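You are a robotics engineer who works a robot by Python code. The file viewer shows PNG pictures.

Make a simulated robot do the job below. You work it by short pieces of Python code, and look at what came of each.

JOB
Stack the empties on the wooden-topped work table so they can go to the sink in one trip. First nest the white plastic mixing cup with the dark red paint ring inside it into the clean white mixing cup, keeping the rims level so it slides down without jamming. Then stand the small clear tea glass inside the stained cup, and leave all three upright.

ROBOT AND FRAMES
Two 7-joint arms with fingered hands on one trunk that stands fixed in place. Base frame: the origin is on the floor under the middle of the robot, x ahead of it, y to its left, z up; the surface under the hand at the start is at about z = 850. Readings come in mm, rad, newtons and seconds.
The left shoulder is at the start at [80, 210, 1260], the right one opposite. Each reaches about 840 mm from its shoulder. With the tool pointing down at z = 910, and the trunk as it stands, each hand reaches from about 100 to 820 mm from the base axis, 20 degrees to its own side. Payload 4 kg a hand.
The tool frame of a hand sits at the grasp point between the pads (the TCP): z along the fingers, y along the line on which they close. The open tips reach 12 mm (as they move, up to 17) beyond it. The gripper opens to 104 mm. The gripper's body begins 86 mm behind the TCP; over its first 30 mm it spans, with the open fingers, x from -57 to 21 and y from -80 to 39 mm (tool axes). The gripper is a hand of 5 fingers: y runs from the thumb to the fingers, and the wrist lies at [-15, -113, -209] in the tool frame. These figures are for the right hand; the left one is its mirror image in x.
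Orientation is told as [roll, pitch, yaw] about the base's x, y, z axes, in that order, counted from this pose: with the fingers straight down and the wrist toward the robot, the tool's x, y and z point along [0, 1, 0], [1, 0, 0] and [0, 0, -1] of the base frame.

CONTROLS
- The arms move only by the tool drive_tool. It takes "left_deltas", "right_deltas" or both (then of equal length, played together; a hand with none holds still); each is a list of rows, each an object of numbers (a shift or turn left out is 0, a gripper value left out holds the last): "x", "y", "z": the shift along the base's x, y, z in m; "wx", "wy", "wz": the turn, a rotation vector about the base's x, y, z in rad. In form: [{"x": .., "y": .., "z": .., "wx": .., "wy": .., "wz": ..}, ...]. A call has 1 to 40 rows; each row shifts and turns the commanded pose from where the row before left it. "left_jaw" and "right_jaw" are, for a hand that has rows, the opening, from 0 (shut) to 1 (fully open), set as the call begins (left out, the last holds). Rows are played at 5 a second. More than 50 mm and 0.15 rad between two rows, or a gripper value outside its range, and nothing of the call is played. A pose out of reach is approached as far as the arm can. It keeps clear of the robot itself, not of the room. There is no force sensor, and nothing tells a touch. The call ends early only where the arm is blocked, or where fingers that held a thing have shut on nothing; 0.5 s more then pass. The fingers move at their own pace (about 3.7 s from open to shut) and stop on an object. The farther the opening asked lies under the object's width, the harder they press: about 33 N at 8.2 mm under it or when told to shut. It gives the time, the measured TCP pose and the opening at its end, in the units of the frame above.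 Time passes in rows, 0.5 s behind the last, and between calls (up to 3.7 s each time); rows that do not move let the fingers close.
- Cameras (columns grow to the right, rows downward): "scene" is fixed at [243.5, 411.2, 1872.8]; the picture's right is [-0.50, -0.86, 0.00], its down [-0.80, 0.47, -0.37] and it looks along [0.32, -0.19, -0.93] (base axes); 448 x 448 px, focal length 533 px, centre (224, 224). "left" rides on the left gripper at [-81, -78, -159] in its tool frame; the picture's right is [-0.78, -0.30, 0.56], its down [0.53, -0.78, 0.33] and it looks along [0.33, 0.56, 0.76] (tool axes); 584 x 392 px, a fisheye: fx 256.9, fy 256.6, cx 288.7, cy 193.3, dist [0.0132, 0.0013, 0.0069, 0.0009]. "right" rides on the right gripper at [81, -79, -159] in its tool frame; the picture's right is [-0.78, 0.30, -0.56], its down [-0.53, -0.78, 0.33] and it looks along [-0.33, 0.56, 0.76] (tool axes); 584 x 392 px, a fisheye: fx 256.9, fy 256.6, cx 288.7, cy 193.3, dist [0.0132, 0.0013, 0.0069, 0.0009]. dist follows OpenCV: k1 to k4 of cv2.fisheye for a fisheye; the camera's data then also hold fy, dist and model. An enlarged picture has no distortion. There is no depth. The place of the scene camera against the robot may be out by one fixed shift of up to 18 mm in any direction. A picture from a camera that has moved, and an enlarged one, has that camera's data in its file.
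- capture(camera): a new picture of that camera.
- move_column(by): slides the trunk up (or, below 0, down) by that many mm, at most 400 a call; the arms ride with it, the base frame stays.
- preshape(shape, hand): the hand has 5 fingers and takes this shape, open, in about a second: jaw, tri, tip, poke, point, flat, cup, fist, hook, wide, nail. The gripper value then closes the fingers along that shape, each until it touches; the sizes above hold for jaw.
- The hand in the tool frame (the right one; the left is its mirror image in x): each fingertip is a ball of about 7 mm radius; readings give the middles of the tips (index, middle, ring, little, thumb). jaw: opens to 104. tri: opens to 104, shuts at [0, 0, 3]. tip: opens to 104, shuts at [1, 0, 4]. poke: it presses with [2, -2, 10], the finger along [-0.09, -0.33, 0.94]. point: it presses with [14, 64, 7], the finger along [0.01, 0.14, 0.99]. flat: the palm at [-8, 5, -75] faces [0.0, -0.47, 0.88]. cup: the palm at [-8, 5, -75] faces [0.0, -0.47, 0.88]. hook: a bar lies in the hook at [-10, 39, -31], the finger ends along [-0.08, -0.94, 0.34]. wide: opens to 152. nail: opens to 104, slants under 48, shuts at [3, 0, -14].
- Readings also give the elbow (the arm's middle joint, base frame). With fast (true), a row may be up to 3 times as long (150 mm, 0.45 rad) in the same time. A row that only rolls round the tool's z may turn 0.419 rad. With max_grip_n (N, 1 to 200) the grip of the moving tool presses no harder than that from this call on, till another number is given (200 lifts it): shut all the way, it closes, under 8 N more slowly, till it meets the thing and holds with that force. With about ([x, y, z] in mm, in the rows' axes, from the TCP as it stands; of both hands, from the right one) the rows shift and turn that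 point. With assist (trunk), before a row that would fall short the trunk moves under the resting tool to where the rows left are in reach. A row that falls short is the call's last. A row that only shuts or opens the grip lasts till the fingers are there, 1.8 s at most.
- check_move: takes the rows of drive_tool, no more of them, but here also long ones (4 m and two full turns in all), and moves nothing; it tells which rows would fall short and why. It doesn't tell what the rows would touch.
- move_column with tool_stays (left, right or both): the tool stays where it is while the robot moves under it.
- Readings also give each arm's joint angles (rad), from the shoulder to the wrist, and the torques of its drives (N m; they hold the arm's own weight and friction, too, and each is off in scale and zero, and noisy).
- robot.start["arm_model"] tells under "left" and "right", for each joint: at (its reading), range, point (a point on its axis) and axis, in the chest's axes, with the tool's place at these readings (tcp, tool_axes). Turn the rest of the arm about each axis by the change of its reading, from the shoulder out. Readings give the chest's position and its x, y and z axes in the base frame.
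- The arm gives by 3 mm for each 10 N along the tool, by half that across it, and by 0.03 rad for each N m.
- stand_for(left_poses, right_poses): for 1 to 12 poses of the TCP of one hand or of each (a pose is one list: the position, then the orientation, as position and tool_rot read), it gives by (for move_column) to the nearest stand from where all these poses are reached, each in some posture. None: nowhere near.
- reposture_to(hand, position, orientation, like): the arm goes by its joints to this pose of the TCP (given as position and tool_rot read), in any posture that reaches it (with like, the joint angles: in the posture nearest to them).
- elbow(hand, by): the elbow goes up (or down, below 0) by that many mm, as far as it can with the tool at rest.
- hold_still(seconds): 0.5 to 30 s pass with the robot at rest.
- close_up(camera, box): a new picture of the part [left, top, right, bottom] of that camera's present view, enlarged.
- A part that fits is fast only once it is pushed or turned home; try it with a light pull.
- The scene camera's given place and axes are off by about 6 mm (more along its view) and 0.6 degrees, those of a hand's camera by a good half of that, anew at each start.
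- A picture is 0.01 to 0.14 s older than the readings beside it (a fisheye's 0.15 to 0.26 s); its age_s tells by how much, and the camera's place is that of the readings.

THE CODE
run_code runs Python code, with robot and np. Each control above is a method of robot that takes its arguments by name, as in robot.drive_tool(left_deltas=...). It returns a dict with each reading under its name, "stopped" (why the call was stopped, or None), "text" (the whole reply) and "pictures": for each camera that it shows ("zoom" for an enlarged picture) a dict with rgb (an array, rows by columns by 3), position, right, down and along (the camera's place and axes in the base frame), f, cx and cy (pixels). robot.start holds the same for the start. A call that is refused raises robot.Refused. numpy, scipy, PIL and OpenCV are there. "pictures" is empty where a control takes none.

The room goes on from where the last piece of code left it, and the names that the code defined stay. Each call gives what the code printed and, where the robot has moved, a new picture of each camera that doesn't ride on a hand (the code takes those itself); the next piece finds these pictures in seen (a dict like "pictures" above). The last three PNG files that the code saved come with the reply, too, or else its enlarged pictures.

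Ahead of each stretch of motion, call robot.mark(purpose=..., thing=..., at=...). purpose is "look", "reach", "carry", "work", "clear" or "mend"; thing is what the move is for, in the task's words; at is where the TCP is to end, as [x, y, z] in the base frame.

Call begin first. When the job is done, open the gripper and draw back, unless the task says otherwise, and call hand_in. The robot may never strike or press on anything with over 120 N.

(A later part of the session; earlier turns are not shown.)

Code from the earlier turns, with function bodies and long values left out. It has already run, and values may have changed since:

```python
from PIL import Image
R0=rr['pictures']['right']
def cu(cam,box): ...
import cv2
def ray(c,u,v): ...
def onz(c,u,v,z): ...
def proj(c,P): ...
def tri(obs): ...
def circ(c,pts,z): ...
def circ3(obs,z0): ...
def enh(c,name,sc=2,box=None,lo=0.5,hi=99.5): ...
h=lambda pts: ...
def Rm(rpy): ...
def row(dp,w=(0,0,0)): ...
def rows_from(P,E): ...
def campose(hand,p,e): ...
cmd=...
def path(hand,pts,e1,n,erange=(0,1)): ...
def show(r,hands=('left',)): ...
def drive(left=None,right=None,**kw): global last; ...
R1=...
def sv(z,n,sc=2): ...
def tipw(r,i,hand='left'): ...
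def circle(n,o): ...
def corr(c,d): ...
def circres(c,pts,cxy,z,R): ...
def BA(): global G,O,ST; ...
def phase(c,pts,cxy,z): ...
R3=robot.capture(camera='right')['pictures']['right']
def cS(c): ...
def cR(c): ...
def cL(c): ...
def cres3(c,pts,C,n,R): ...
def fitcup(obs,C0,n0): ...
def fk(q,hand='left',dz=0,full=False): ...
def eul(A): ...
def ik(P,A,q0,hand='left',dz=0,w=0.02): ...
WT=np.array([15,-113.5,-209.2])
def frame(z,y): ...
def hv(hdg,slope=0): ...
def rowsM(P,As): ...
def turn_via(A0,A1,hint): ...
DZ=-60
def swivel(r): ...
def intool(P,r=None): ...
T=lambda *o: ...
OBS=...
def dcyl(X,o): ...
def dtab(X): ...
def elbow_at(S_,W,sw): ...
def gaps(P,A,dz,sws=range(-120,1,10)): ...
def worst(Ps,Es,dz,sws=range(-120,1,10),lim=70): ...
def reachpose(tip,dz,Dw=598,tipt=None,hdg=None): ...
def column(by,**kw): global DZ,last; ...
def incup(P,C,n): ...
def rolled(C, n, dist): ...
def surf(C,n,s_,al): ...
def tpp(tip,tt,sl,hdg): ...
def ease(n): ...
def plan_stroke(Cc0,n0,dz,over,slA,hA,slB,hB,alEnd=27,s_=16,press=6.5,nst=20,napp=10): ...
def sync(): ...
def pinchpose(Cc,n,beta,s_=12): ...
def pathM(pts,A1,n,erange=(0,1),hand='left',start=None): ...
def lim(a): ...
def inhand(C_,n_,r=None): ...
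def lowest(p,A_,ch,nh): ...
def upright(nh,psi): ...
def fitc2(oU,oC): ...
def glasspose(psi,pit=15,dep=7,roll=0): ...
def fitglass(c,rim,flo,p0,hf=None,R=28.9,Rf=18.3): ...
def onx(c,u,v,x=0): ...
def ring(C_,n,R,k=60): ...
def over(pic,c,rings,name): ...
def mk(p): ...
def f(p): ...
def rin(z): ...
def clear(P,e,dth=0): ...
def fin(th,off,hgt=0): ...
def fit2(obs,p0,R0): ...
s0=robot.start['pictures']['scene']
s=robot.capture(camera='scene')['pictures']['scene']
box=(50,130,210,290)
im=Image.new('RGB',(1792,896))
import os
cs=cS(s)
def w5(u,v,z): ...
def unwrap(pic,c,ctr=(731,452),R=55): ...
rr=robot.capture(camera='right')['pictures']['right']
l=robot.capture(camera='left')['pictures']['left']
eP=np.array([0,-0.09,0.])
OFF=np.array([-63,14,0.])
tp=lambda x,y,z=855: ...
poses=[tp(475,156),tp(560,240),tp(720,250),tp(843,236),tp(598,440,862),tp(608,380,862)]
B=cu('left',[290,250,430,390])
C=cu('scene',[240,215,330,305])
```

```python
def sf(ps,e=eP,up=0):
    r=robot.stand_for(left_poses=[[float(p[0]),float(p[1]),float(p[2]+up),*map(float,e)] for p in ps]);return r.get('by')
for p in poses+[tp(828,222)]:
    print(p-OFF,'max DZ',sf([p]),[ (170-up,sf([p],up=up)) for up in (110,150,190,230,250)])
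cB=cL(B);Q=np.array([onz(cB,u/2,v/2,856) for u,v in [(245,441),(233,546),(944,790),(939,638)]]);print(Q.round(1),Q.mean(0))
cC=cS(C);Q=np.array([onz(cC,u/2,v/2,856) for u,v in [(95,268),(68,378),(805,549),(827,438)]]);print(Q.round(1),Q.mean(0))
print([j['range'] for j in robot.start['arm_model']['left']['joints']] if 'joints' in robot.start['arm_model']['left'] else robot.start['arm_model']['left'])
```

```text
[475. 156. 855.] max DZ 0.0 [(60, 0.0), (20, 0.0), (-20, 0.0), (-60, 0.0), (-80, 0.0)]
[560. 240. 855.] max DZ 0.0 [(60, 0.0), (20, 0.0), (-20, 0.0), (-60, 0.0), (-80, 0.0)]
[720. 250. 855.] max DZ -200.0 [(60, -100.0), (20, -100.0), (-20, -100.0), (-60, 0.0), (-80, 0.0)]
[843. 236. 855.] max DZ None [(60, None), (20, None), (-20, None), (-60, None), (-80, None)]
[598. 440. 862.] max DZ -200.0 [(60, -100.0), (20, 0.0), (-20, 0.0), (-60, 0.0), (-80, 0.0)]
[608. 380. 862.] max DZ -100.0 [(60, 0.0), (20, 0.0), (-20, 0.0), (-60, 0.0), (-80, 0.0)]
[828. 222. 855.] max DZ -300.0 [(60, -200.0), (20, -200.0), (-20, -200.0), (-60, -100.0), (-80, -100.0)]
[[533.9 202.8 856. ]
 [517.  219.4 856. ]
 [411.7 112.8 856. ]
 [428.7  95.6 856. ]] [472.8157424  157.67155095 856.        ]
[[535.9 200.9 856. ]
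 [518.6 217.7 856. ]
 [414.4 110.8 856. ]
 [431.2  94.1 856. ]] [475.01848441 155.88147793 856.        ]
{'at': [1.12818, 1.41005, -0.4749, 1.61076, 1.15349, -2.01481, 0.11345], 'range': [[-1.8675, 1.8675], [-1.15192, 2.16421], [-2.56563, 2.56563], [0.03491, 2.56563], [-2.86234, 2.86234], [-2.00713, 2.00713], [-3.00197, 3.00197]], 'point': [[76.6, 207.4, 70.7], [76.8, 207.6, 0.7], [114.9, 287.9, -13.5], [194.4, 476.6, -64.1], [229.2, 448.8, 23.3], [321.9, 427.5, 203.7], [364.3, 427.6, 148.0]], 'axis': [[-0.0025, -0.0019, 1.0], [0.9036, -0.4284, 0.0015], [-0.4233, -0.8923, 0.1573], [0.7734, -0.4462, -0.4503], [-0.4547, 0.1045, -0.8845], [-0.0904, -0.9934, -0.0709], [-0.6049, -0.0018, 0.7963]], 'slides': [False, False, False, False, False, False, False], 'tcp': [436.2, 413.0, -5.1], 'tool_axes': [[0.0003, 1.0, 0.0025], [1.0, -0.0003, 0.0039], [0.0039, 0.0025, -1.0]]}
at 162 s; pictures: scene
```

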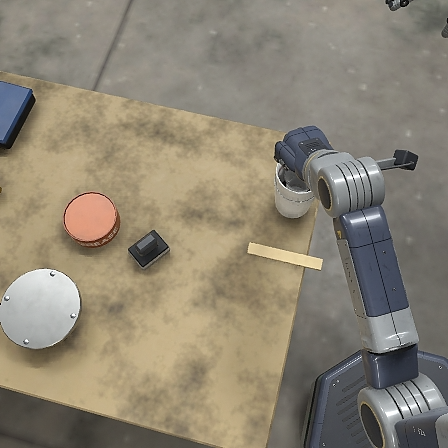

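```python
u45=np.array([np.cos(np.radians(45.5)),np.sin(np.radians(45.5))])
t0=np.array([474,156.8])-20*u45; t1=np.array([845,236.7])-20*u45-[6,0]; print(t0,t1)
for up in (220,235):
    Ps=[cmd['left'][0],tp(*t0,885+up),tp(*t0,855+up),tp(520,235,855+up),tp(640,262,855+up),tp(750,255,855+up),tp(*t1,855+up),tp(t1[0]-10,t1[1]+5,880+up),tp(720,330,960+up),tp(600,445,950+up),tp(598,440,862+up),tp(608,380,862+up),tp(600,420,960+up)]
    Es=[cmd['left'][1]]+[eP]*(len(Ps)-1)
    print(up,robot.check_move(left_deltas=rows_from(Ps,Es))['text'])
```

```text
[459.98181471 142.53499102] [824.98181471 222.43499102]
220 every row is in reach
left fingertips at the last pose, as now bent (base frame): [[551.0, 426.0, 1179.0], [550.0, 444.0, 1179.0], [525.0, 459.0, 1236.0], [523.0, 471.0, 1243.0], [523.0, 435.0, 1177.0]]
235 every row is in reach
left fingertips at the last pose, as now bent (base frame): [[551.0, 426.0, 1194.0], [550.0, 444.0, 1194.0], [525.0, 459.0, 1251.0], [523.0, 471.0, 1258.0], [523.0, 435.0, 1192.0]]
at 162 s; pictures: scene
```

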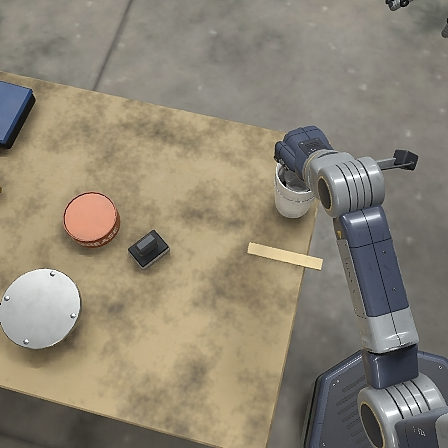

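```python
STICK='wooden stirrer'
robot.mark(purpose='mend',thing=STICK,at=[float(x) for x in tp(*t0).round()])
a=path('left',[tp(*t0,882+225)],eP,10); print(lim(a))
print(worst([tp(*t0,882)],[eP],-55,lim=120))
r=drive(a)
last=robot.preshape(shape='point',hand='left'); show(last)
r=column(-225); print(r['right_position'],r['right_elbow'])
print(tipw(r,0),cmd['left'])
l=robot.capture(camera='left')['pictures']['left']; sv(l,'l')
```

```text
(np.float64(24.8), np.float64(0.038))
{'elbow-table': (64, 0), 'arm-table': (83, 0), 'hand-table': (83, 0)}
t 164.1 stopped None
  left position [396.6, 158.4, 1108.5]
  left tool_rot [0.004, -0.091, 0.004]
  left gripper_width 12.6
  left fingertips [[-9.2, 13.6, 4.3], [9.0, 13.6, 4.0], [24.6, -7.2, -54.9], [37.2, -8.1, -62.3], [-0.3, -14.4, 2.9]]
  left joint angles [0.045, -0.147, -0.23, 2.246, -0.154, -1.374, 0.145]
  left joint torques [-0.81, 2.91, -1.27, 6.0, -0.38, 0.8, 0.02]
  left elbow [17.0, 207.6, 1135.5]
  chest [3.3, 0.7, 1431.1]
t 165.7 stopped None
  left position [396.9, 158.0, 1108.4]
  left tool_rot [0.004, -0.091, 0.002]
  left gripper_width 0.1
  left fingertips [[-13.8, 67.0, -3.0], [8.9, -8.4, -54.7], [24.4, -9.6, -58.4], [37.4, -10.8, -62.2], [-17.9, 34.2, -27.7]]
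  left joint angles [0.044, -0.145, -0.232, 2.246, -0.155, -1.375, 0.147]
  left joint torques [-0.47, 2.14, -0.54, 6.22, -0.28, 0.86, -0.01]
  left elbow [17.0, 207.6, 1135.5]
  chest [3.5, 0.6, 1431.1]
t 168.9 stopped None
  left position [395.8, 157.2, 883.7]
  left tool_rot [0.004, -0.091, 0.002]
  left gripper_width 0.1
  left fingertips [[-14.0, 62.6, -0.4], [8.7, -7.3, -56.6], [24.5, -8.6, -61.8], [36.8, -10.0, -68.0], [-18.4, 31.5, -26.8]]
  left joint angles [0.068, -0.143, -0.255, 2.248, -0.157, -1.379, 0.143]
  left joint torques [-0.16, 2.1, -0.92, 5.54, -0.32, 0.93, -0.04]
  left elbow [18.4, 210.5, 910.3]
  chest [2.7, -0.0, 1205.2]
[628.2, -172.1, 957.8] [335.6, -182.9, 1044.6]
[458.13760132 143.32315937 889.73131461] [array([396.98181471, 156.53499102, 882.        ]), array([ 0.  , -0.09,  0.  ])]
at 169 s; pictures: scene, l.png
```

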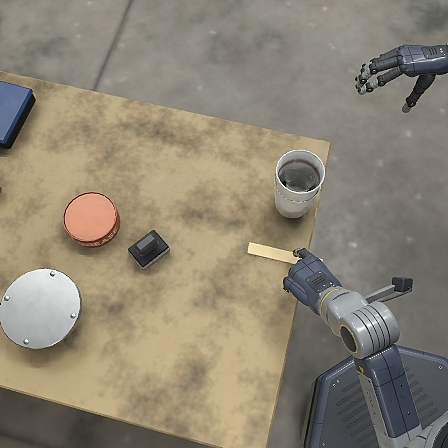

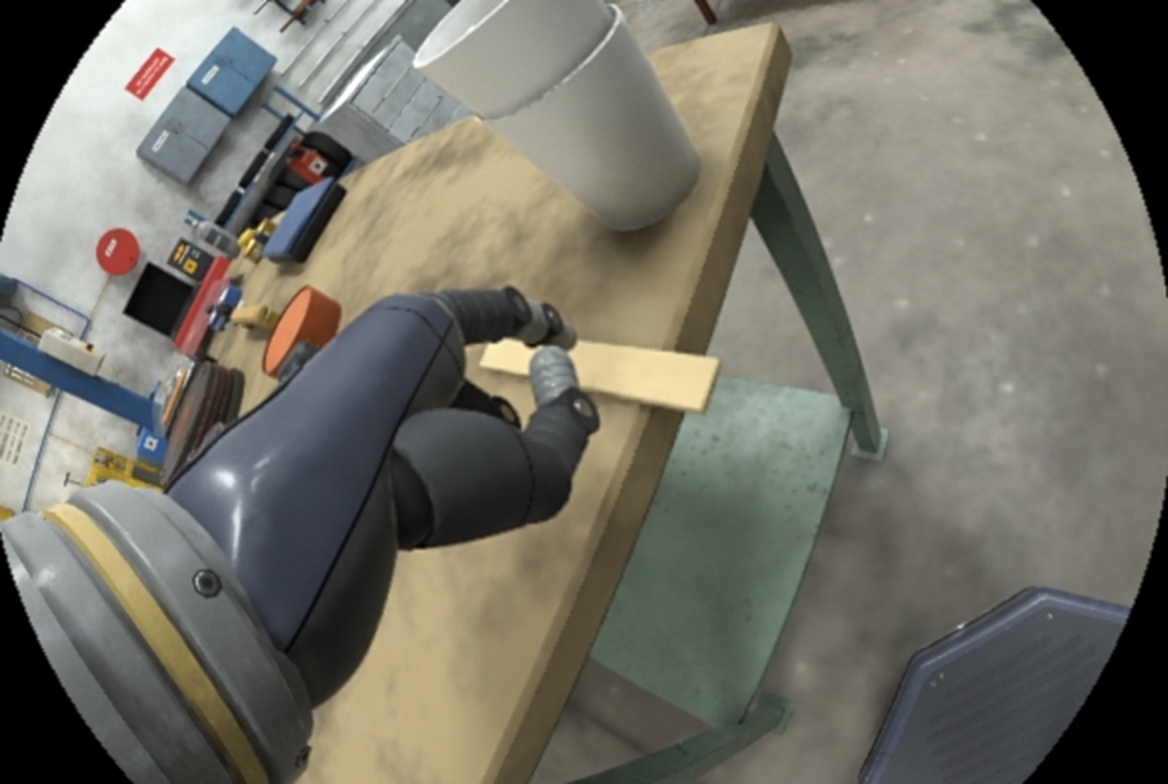

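```python
robot.mark(purpose='mend',thing=STICK,at=[float(x) for x in tp(*t1).round()])
a1=path('left',[tp(t0[0]+1.5,t0[1],853)],None,5)
sv_=list(cmd['left']);cmd['left']=[a1[0][-1],a1[1][-1]]
a2=path('left',[tp(520,225,853),tp(570,248,853.2)],None,12);cmd['left']=sv_
a=(np.r_[a1[0],a2[0][1:]],np.r_[a1[1],a2[1][1:]]); print(lim(a),worst(*a,DZ))
r=drive(a); print(tipw(r,0))
C=cu('scene',[130,160,280,310]);sv(C,'C',2)
l=robot.capture(camera='left')['pictures']['left']; sv(l,'l')
```

```text
(np.float64(19.8), np.float64(0.0)) {'elbow-table': (56, 17), 'hand-table': (53, 15)}
t 172.7 stopped None
  left position [506.4, 262.3, 855.1]
  left tool_rot [-0.001, -0.096, 0.001]
  left gripper_width 96.0
  left fingertips [[-12.2, 62.3, 0.0], [8.7, -7.3, -56.6], [24.5, -8.6, -61.8], [36.8, -10.0, -68.0], [-18.4, 31.5, -26.8]]
  left joint angles [0.25, 0.187, -0.023, 1.822, 0.162, -1.283, -0.211]
  left joint torques [-0.37, 5.78, -0.16, 4.48, -0.37, 0.59, 0.01]
  left elbow [115.6, 219.1, 909.2]
  chest [2.8, -0.0, 1205.2]
[568.42414159 250.16202416 861.08376155]
at 173 s; pictures: scene, C.png, l.png
```

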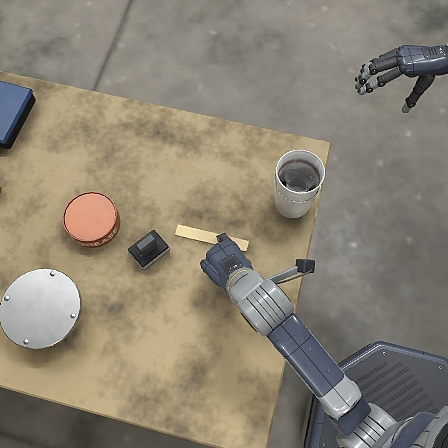

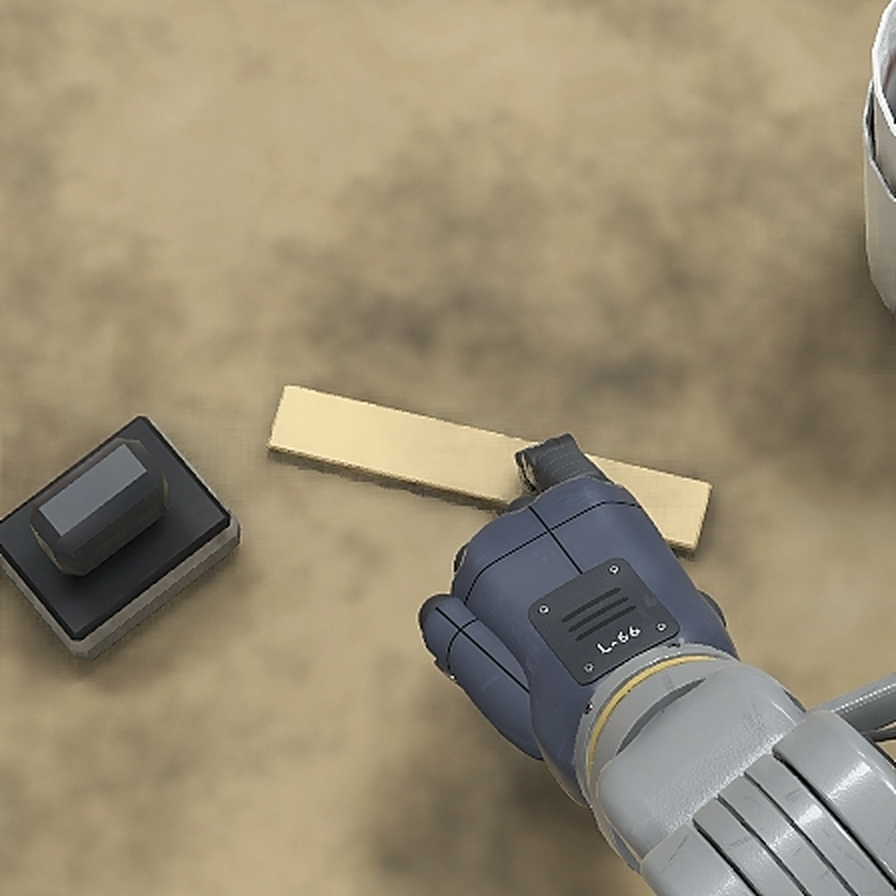

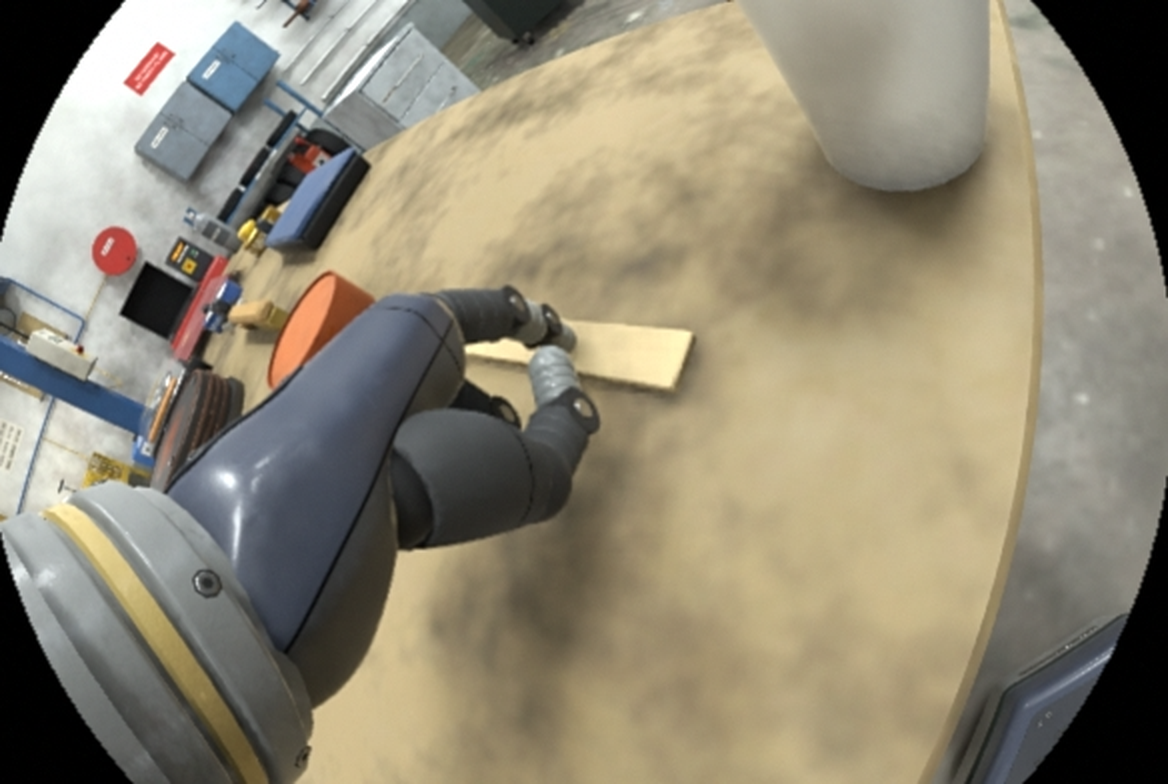

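```python
a=path('left',[tp(690,257,853.6),tp(780,253,854.3),tp(t1[0]+2,t1[1],854.8)],None,20)
w=worst(*a,DZ);print(lim(a),w); ck=robot.check_move(left_deltas=rows_from(*a))['text'];print(ck)
if ck.startswith('every') and min(v[0] for v in w.values())>20:
    robot.mark(purpose='mend',thing=STICK,at=[float(x) for x in a[0][-1].round()])
    r=drive(a); print(tipw(r,0))
    C=cu('scene',[100,90,250,240]);sv(C,'C',2)
    l=robot.capture(camera='left')['pictures']['left']; sv(l,'l')
```

```text
(np.float64(20.6), np.float64(0.0)) {'elbow-table': (40, 8), 'arm-table': (59, 8), 'cam-clean': (36, 11), 'hand-block': (33, 10), 'hand-table': (53, 0)}
every row is in reach
left fingertips at the last pose, as now bent (base frame): [[826.0, 224.0, 861.0], [752.0, 245.0, 912.0], [749.0, 261.0, 917.0], [748.0, 273.0, 921.0], [792.0, 219.0, 885.0]]
t 176.9 stopped None
  left position [764.2, 236.8, 856.3]
  left tool_rot [0.001, -0.094, 0.003]
  left gripper_width 0.0
  left fingertips [[-13.6, 63.2, 0.1], [8.7, -7.3, -56.6], [24.5, -8.6, -61.8], [36.8, -10.0, -68.0], [-18.4, 31.5, -26.8]]
  left joint angles [0.089, 1.042, -0.052, 0.522, 0.099, -0.822, -0.084]
  left joint torques [-0.8, 13.56, -0.89, 6.16, -0.15, 0.65, -0.04]
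  left elbow [331.3, 233.6, 1038.6]
  chest [3.8, -0.0, 1205.5]
[827.17216704 223.38896267 862.11895661]
at 177 s; pictures: scene, C.png, l.png
```

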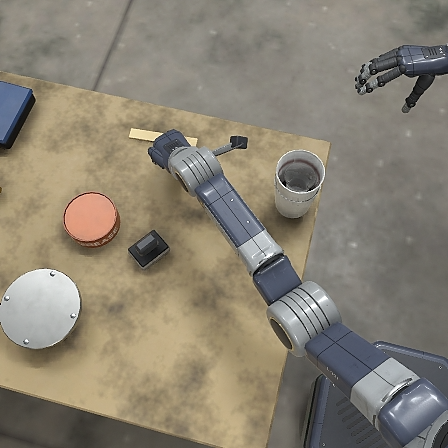

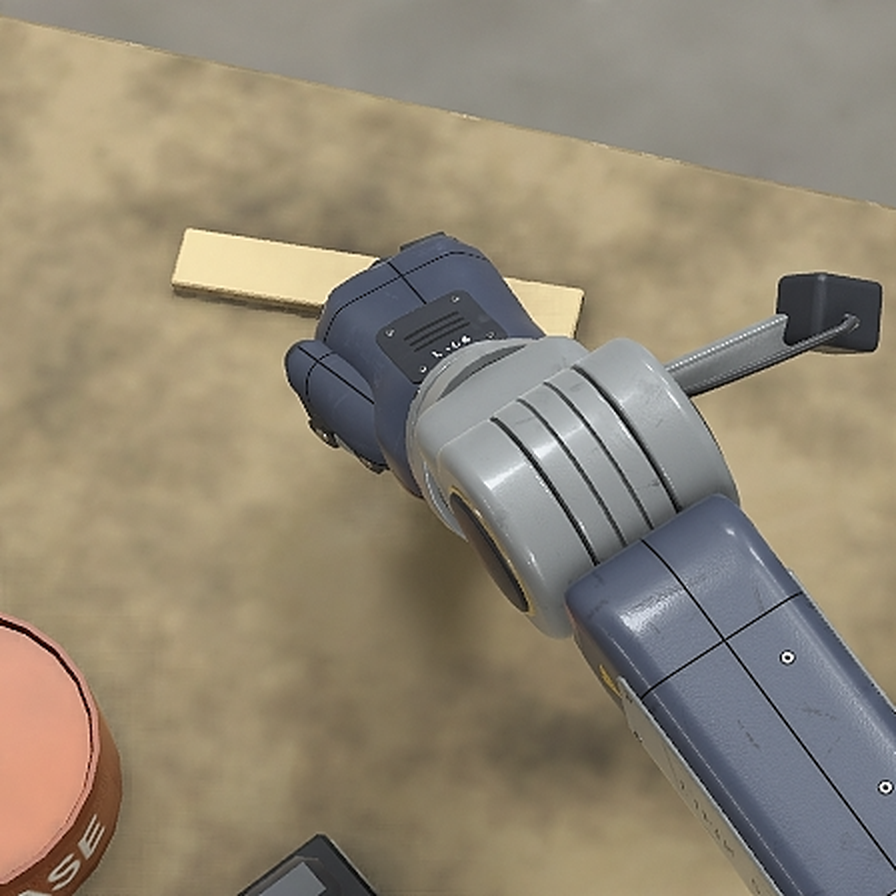

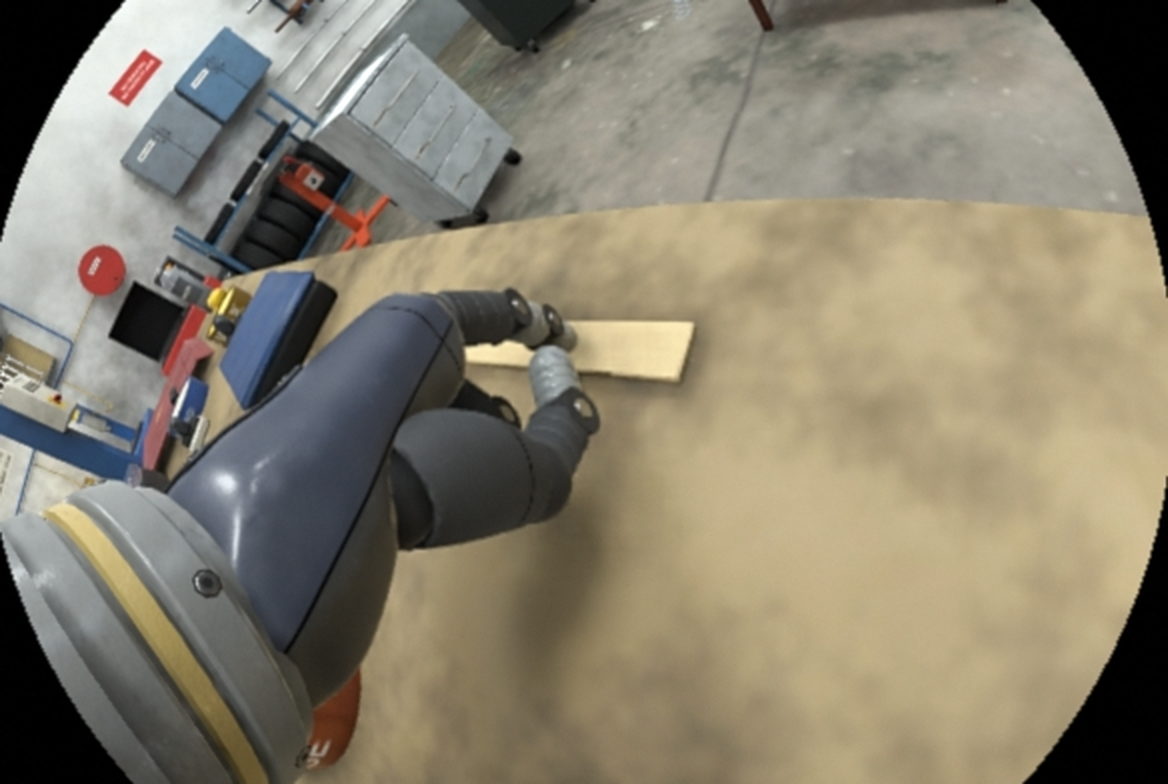

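```python
a=path('left',[tp(824,225,895),tp(730,320,965),tp(597,440,975),tp(598,439,900),tp(598.5,438,857)],None,20)
w=worst(*a,DZ);print(lim(a),w); ck=robot.check_move(left_deltas=rows_from(*a))['text'];print(ck)
tips=np.array([P+Rm(E)@np.array([-14,63,0]) for P,E in zip(*a)])
g=min(dcyl(tips,(621.3,382.3,22,915)).min()-7,dcyl(tips,OBS['tin']).min()-7);print(g)
if ck.startswith('every') and min(v[0] for v in w.values())>20 and g>15:
    robot.mark(purpose='mend',thing='black sanding block',at=[float(x) for x in tp(607,373,857).round()])
    r=drive(a); print(tipw(r,0))
    B=cu('left',[230,90,390,250]); sv(B,'B',2)
```

```text
(np.float64(35.6), np.float64(0.0)) {'elbow-table': (40, 17), 'arm-table': (58, 20), 'cam-clean': (58, 0), 'hand-disc': (47, 20), 'hand-table': (55, 0)}
every row is in reach
left fingertips at the last pose, as now bent (base frame): [[597.0, 438.0, 864.0], [523.0, 461.0, 914.0], [521.0, 477.0, 919.0], [519.0, 489.0, 924.0], [564.0, 434.0, 888.0]]
31.282849984817034
t 181.8 stopped None
  left position [535.5, 451.1, 858.9]
  left tool_rot [0.001, -0.089, 0.001]
  left gripper_width 96.2
  left fingertips [[-13.3, 62.4, 0.1], [8.7, -7.3, -56.6], [24.5, -8.6, -61.8], [36.8, -10.0, -68.0], [-18.4, 31.5, -26.8]]
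  left joint angles [0.585, 0.534, 0.133, 1.388, 0.401, -1.342, -0.693]
  left joint torques [-0.51, 10.78, -0.75, 6.8, 0.45, 0.58, 0.0]
  left elbow [194.4, 282.2, 937.0]
  chest [3.8, -0.5, 1204.9]
[597.67636708 437.86227639 864.33341971]
at 182 s; pictures: scene, B.png
```

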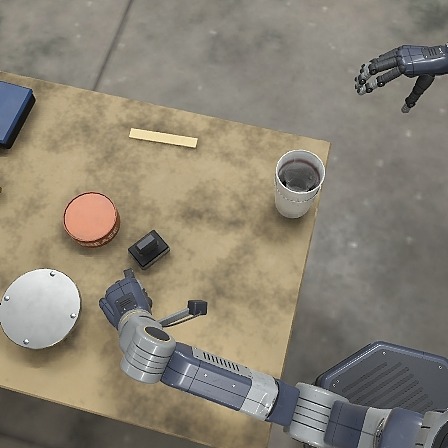

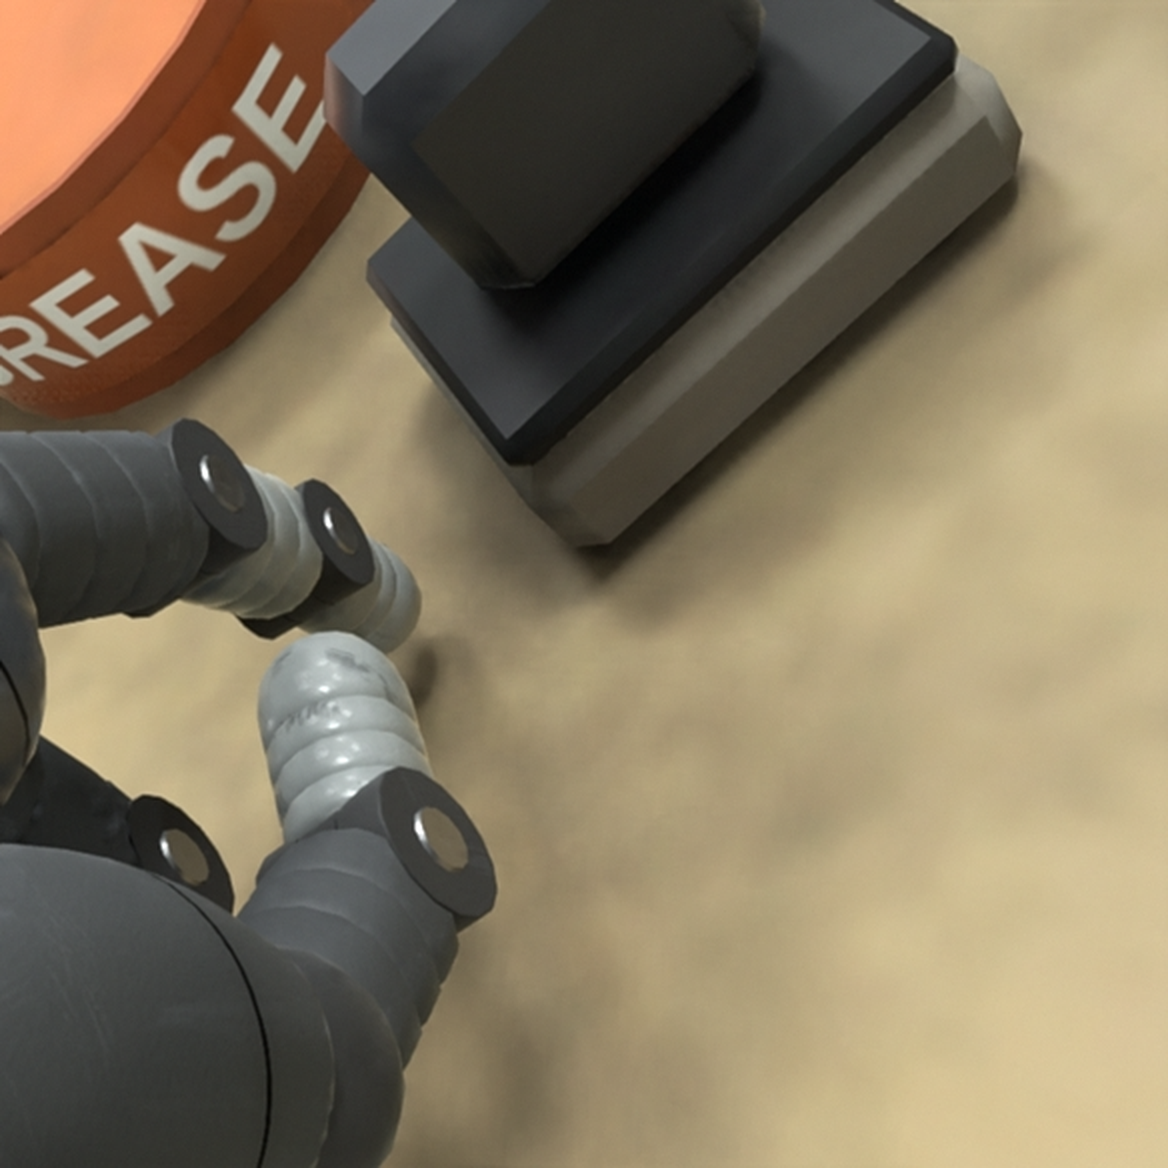

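```python
cB=cL(B);print(onz(cB,608/2,545/2,853),onz(cB,1016/2,180/2,853))
robot.mark(purpose='mend',thing='black sanding block',at=[float(x) for x in tp(607,375,857).round()])
r=drive(path('left',[tp(608,376,856.5)],None,10)); print(tipw(r,0))
s=robot.capture(camera='scene')['pictures']['scene']
im=Image.new('RGB',(1600,800))
for i,q in enumerate((s0,s)): im.paste(Image.fromarray(q['rgb']).crop(box).resize((800,800),Image.BICUBIC),(800*i,0))
im.save('cmp.png')
B=cu('left',[230,90,390,250]); sv(B,'B',2)
```

```text
[592.05527379 409.87429094 853.        ] [602.07156926 348.59899728 853.        ]
t 184.2 stopped None
  left position [545.2, 388.7, 857.8]
  left tool_rot [0.001, -0.091, 0.001]
  left gripper_width 96.2
  left fingertips [[-13.3, 62.4, 0.1], [8.7, -7.3, -56.6], [24.5, -8.6, -61.8], [36.8, -10.0, -68.0], [-18.4, 31.5, -26.8]]
  left joint angles [0.466, 0.449, 0.087, 1.506, 0.335, -1.312, -0.534]
  left joint torques [-1.0, 9.25, -0.64, 6.0, 0.37, 0.8, -0.07]
  left elbow [181.3, 260.7, 928.9]
  chest [3.8, -0.6, 1204.9]
[607.36537593 375.4622654  863.35773495]
at 184 s; pictures: scene, cmp.png, B.png
```

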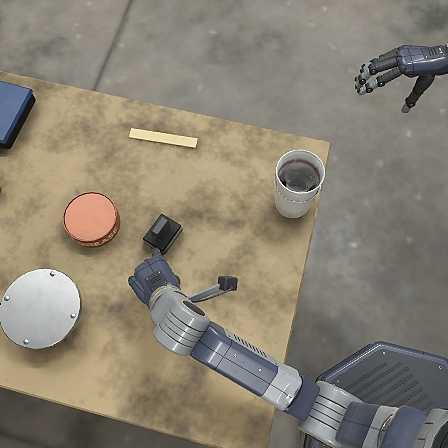

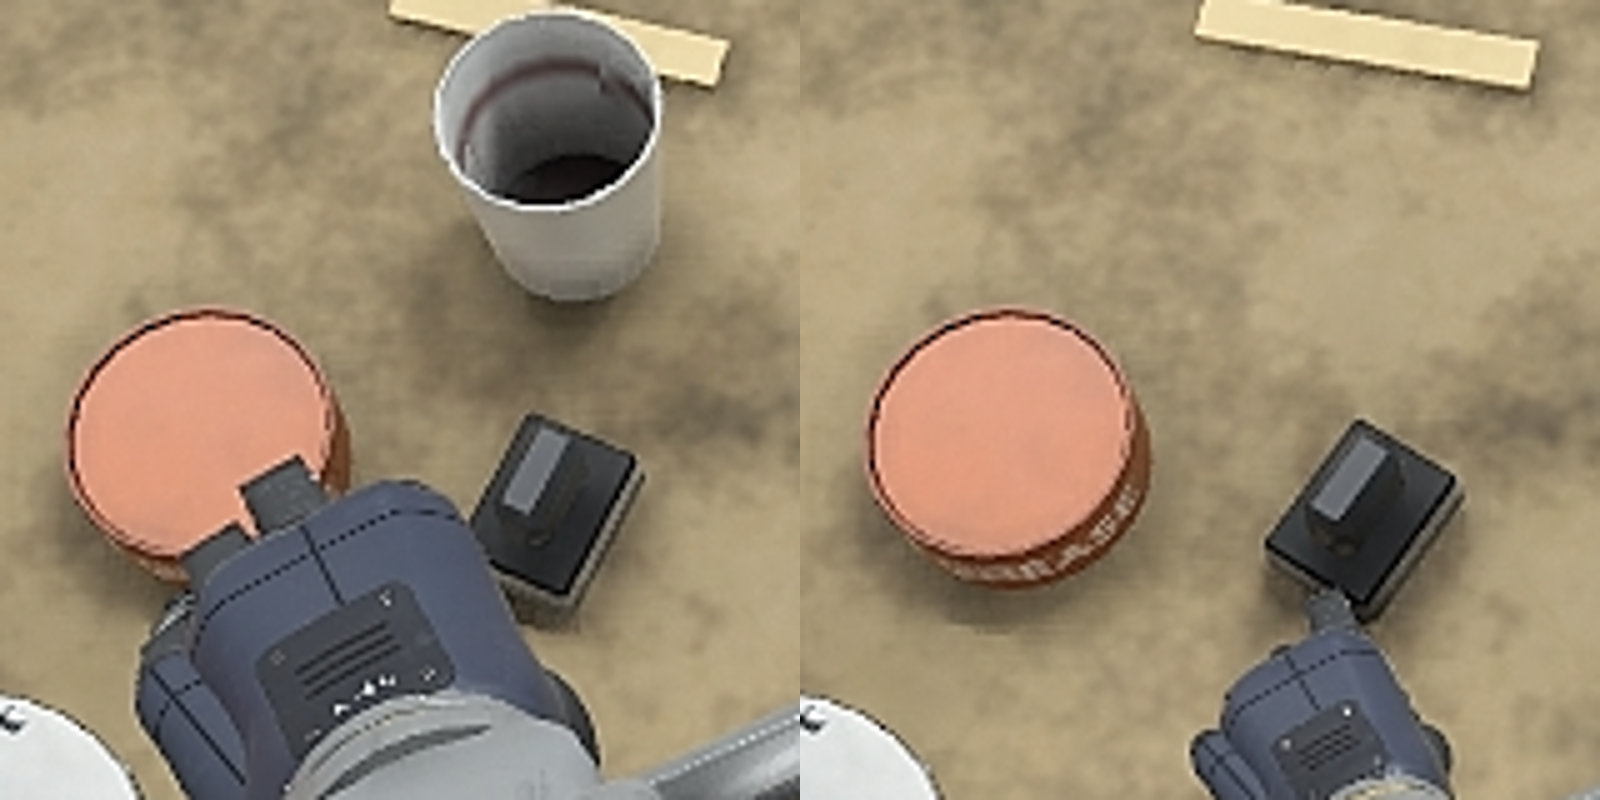

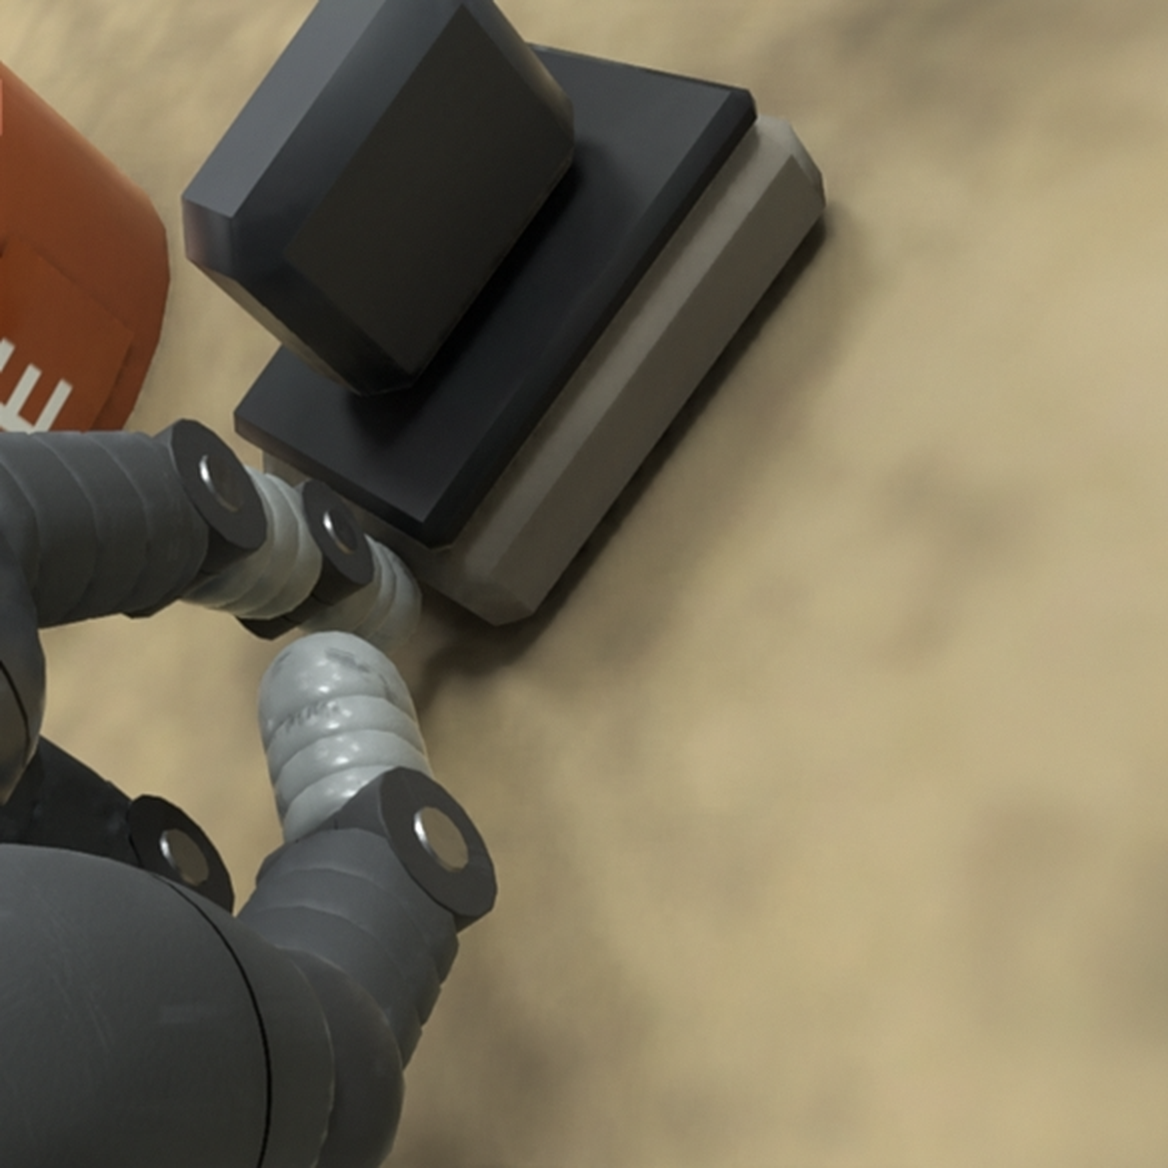

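```python
OBS['block']=(638,343,30,915)
a=path('left',[cmd['left'][0]+[-14,22,12],(490,415,1000)],(0,-0.25,0.05),10)
w=worst(*a,DZ);print(lim(a),w); ck=robot.check_move(left_deltas=rows_from(*a))['text'];print(ck)
if ck.startswith('every') and min(v[0] for v in w.values())>20:
    robot.mark(purpose='clear',thing='black sanding block',at=[490,415,1000])
    r=drive(a)
    last=robot.preshape(shape='jaw',hand='left'); show(last)
s=robot.capture(camera='scene')['pictures']['scene']
im=Image.new('RGB',(1792,896))
for i,q in enumerate((s0,s)): im.paste(Image.fromarray(q['rgb']).resize((896,896),Image.BICUBIC),(896*i,0))
im.save('cmp2.png')
C=cu('scene',[258,140,338,220]); sv(C,'C',2)
rr=robot.capture(camera='right')['pictures']['right']; u,v=proj(cR(rr),[[565,78,925]])[0]
A=cu('right',[int(u-70),int(v-70),int(u+70),int(v+70)]); sv(A,'A',2)
```

```text
(np.float64(24.5), np.float64(0.026)) {'elbow-table': (40, 9), 'arm-table': (59, 0), 'hand-table': (56, 0)}
every row is in reach
left fingertips at the last pose, as now bent (base frame): [[551.0, 404.0, 1016.0], [468.0, 423.0, 1054.0], [464.0, 439.0, 1059.0], [462.0, 451.0, 1063.0], [514.0, 398.0, 1035.0]]
t 186.7 stopped None
  left position [490.3, 415.1, 1002.1]
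  left tool_rot [0.002, -0.249, 0.051]
  left gripper_width 96.2
  left fingertips [[-13.3, 62.4, 0.1], [8.7, -7.3, -56.6], [24.5, -8.6, -61.8], [36.8, -10.0, -68.0], [-18.4, 31.5, -26.8]]
  left joint angles [0.576, 0.555, 0.169, 1.871, 0.442, -1.662, -0.483]
  left joint torques [0.05, 8.8, -0.58, 5.12, 0.49, 0.91, -0.04]
  left elbow [200.9, 284.8, 941.6]
  chest [3.7, -0.5, 1204.9]
t 187.6 stopped None
  left position [490.4, 415.1, 1001.7]
  left tool_rot [0.001, -0.249, 0.051]
  left gripper_width 96.3
  left fingertips [[-5.9, 57.9, 2.9], [11.4, 51.6, 5.7], [27.9, 52.1, 1.6], [42.6, 47.2, -13.9], [-1.6, -54.8, 3.4]]
  left joint angles [0.576, 0.553, 0.169, 1.871, 0.443, -1.662, -0.483]
  left joint torques [-0.17, 8.89, -0.98, 5.13, 0.44, 0.97, -0.08]
  left elbow [200.9, 284.8, 941.6]
  chest [3.7, -0.5, 1204.9]
at 188 s; pictures: scene, cmp2.png, C.png, A.png
```

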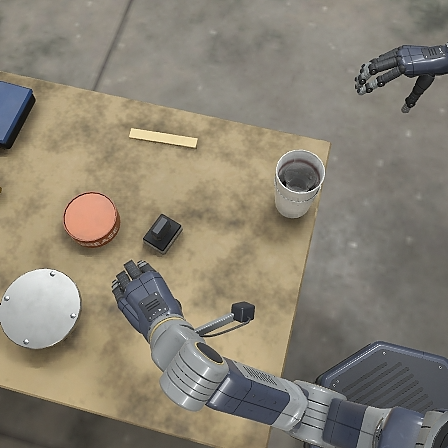

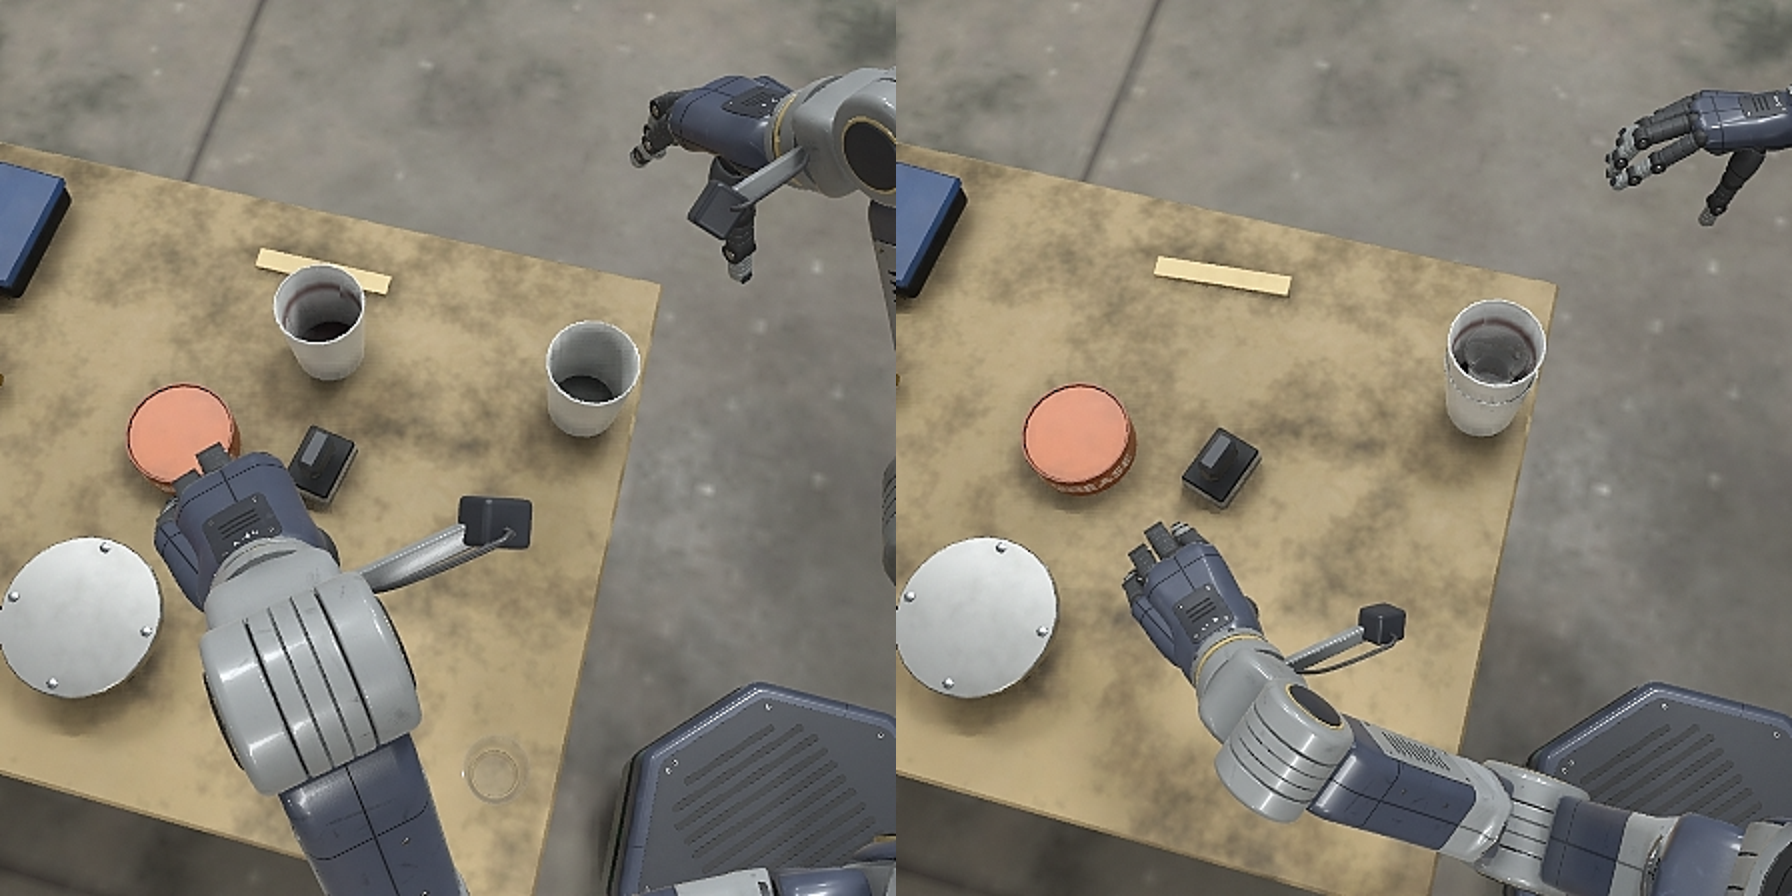

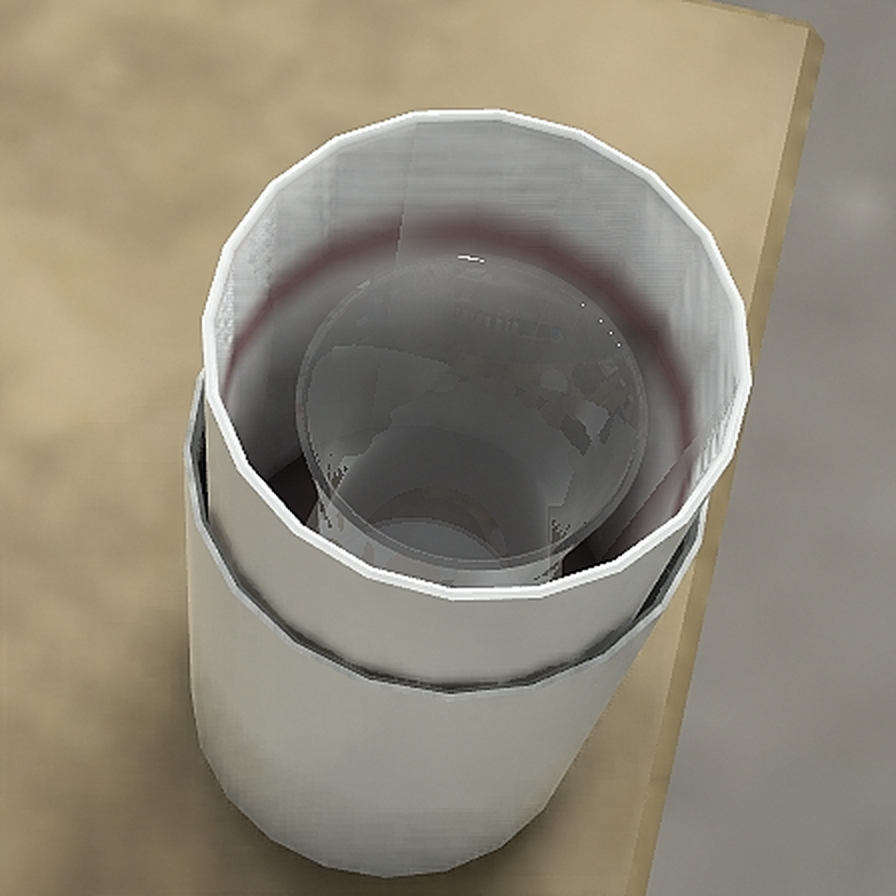

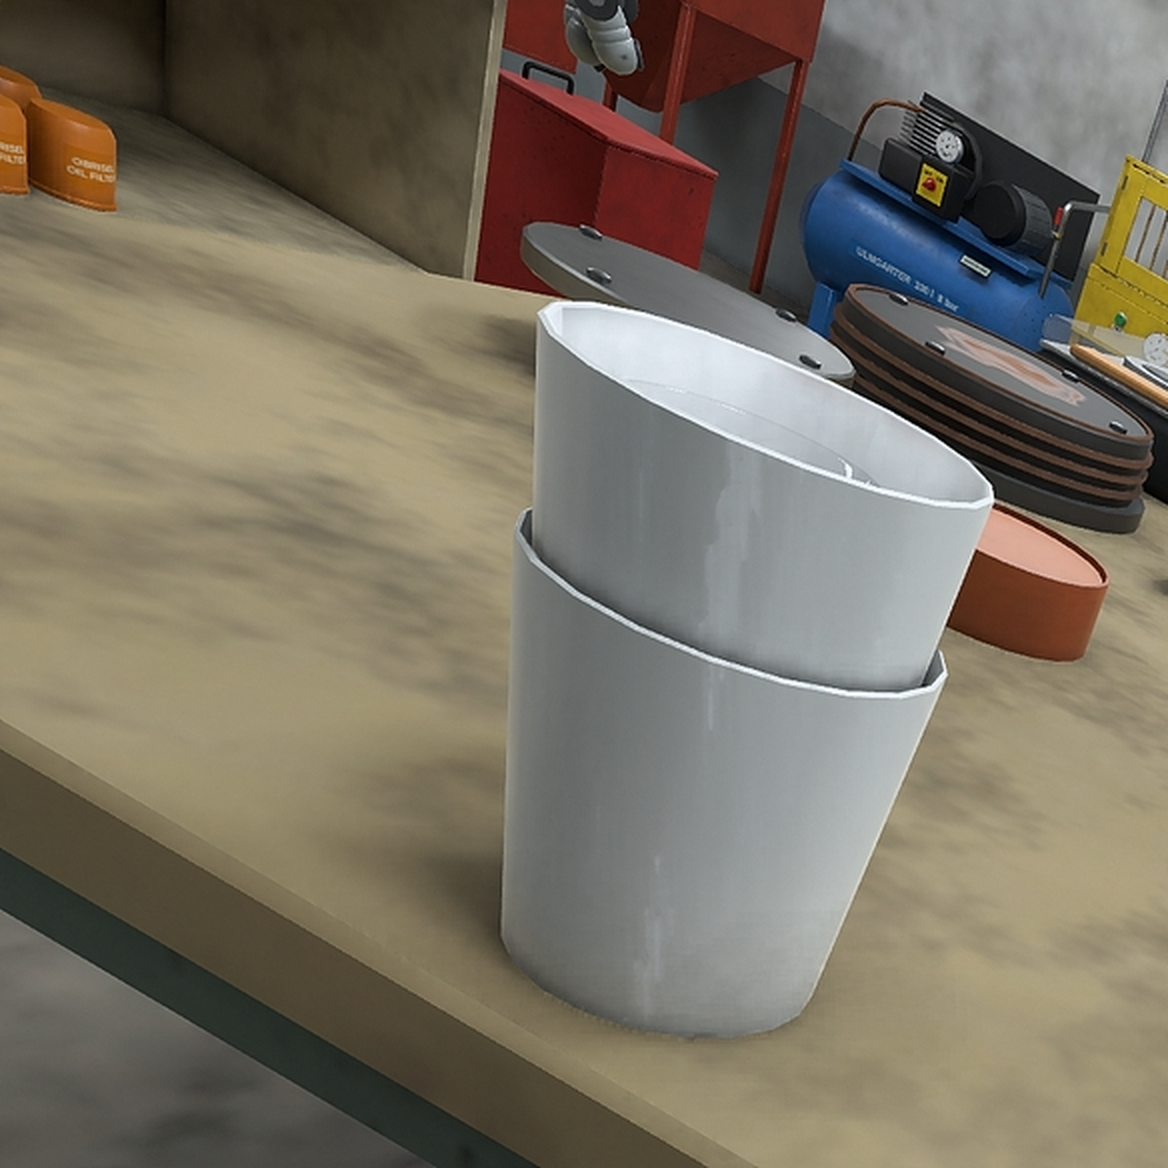

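Request:
hand_in()

```text
Handed in.
```

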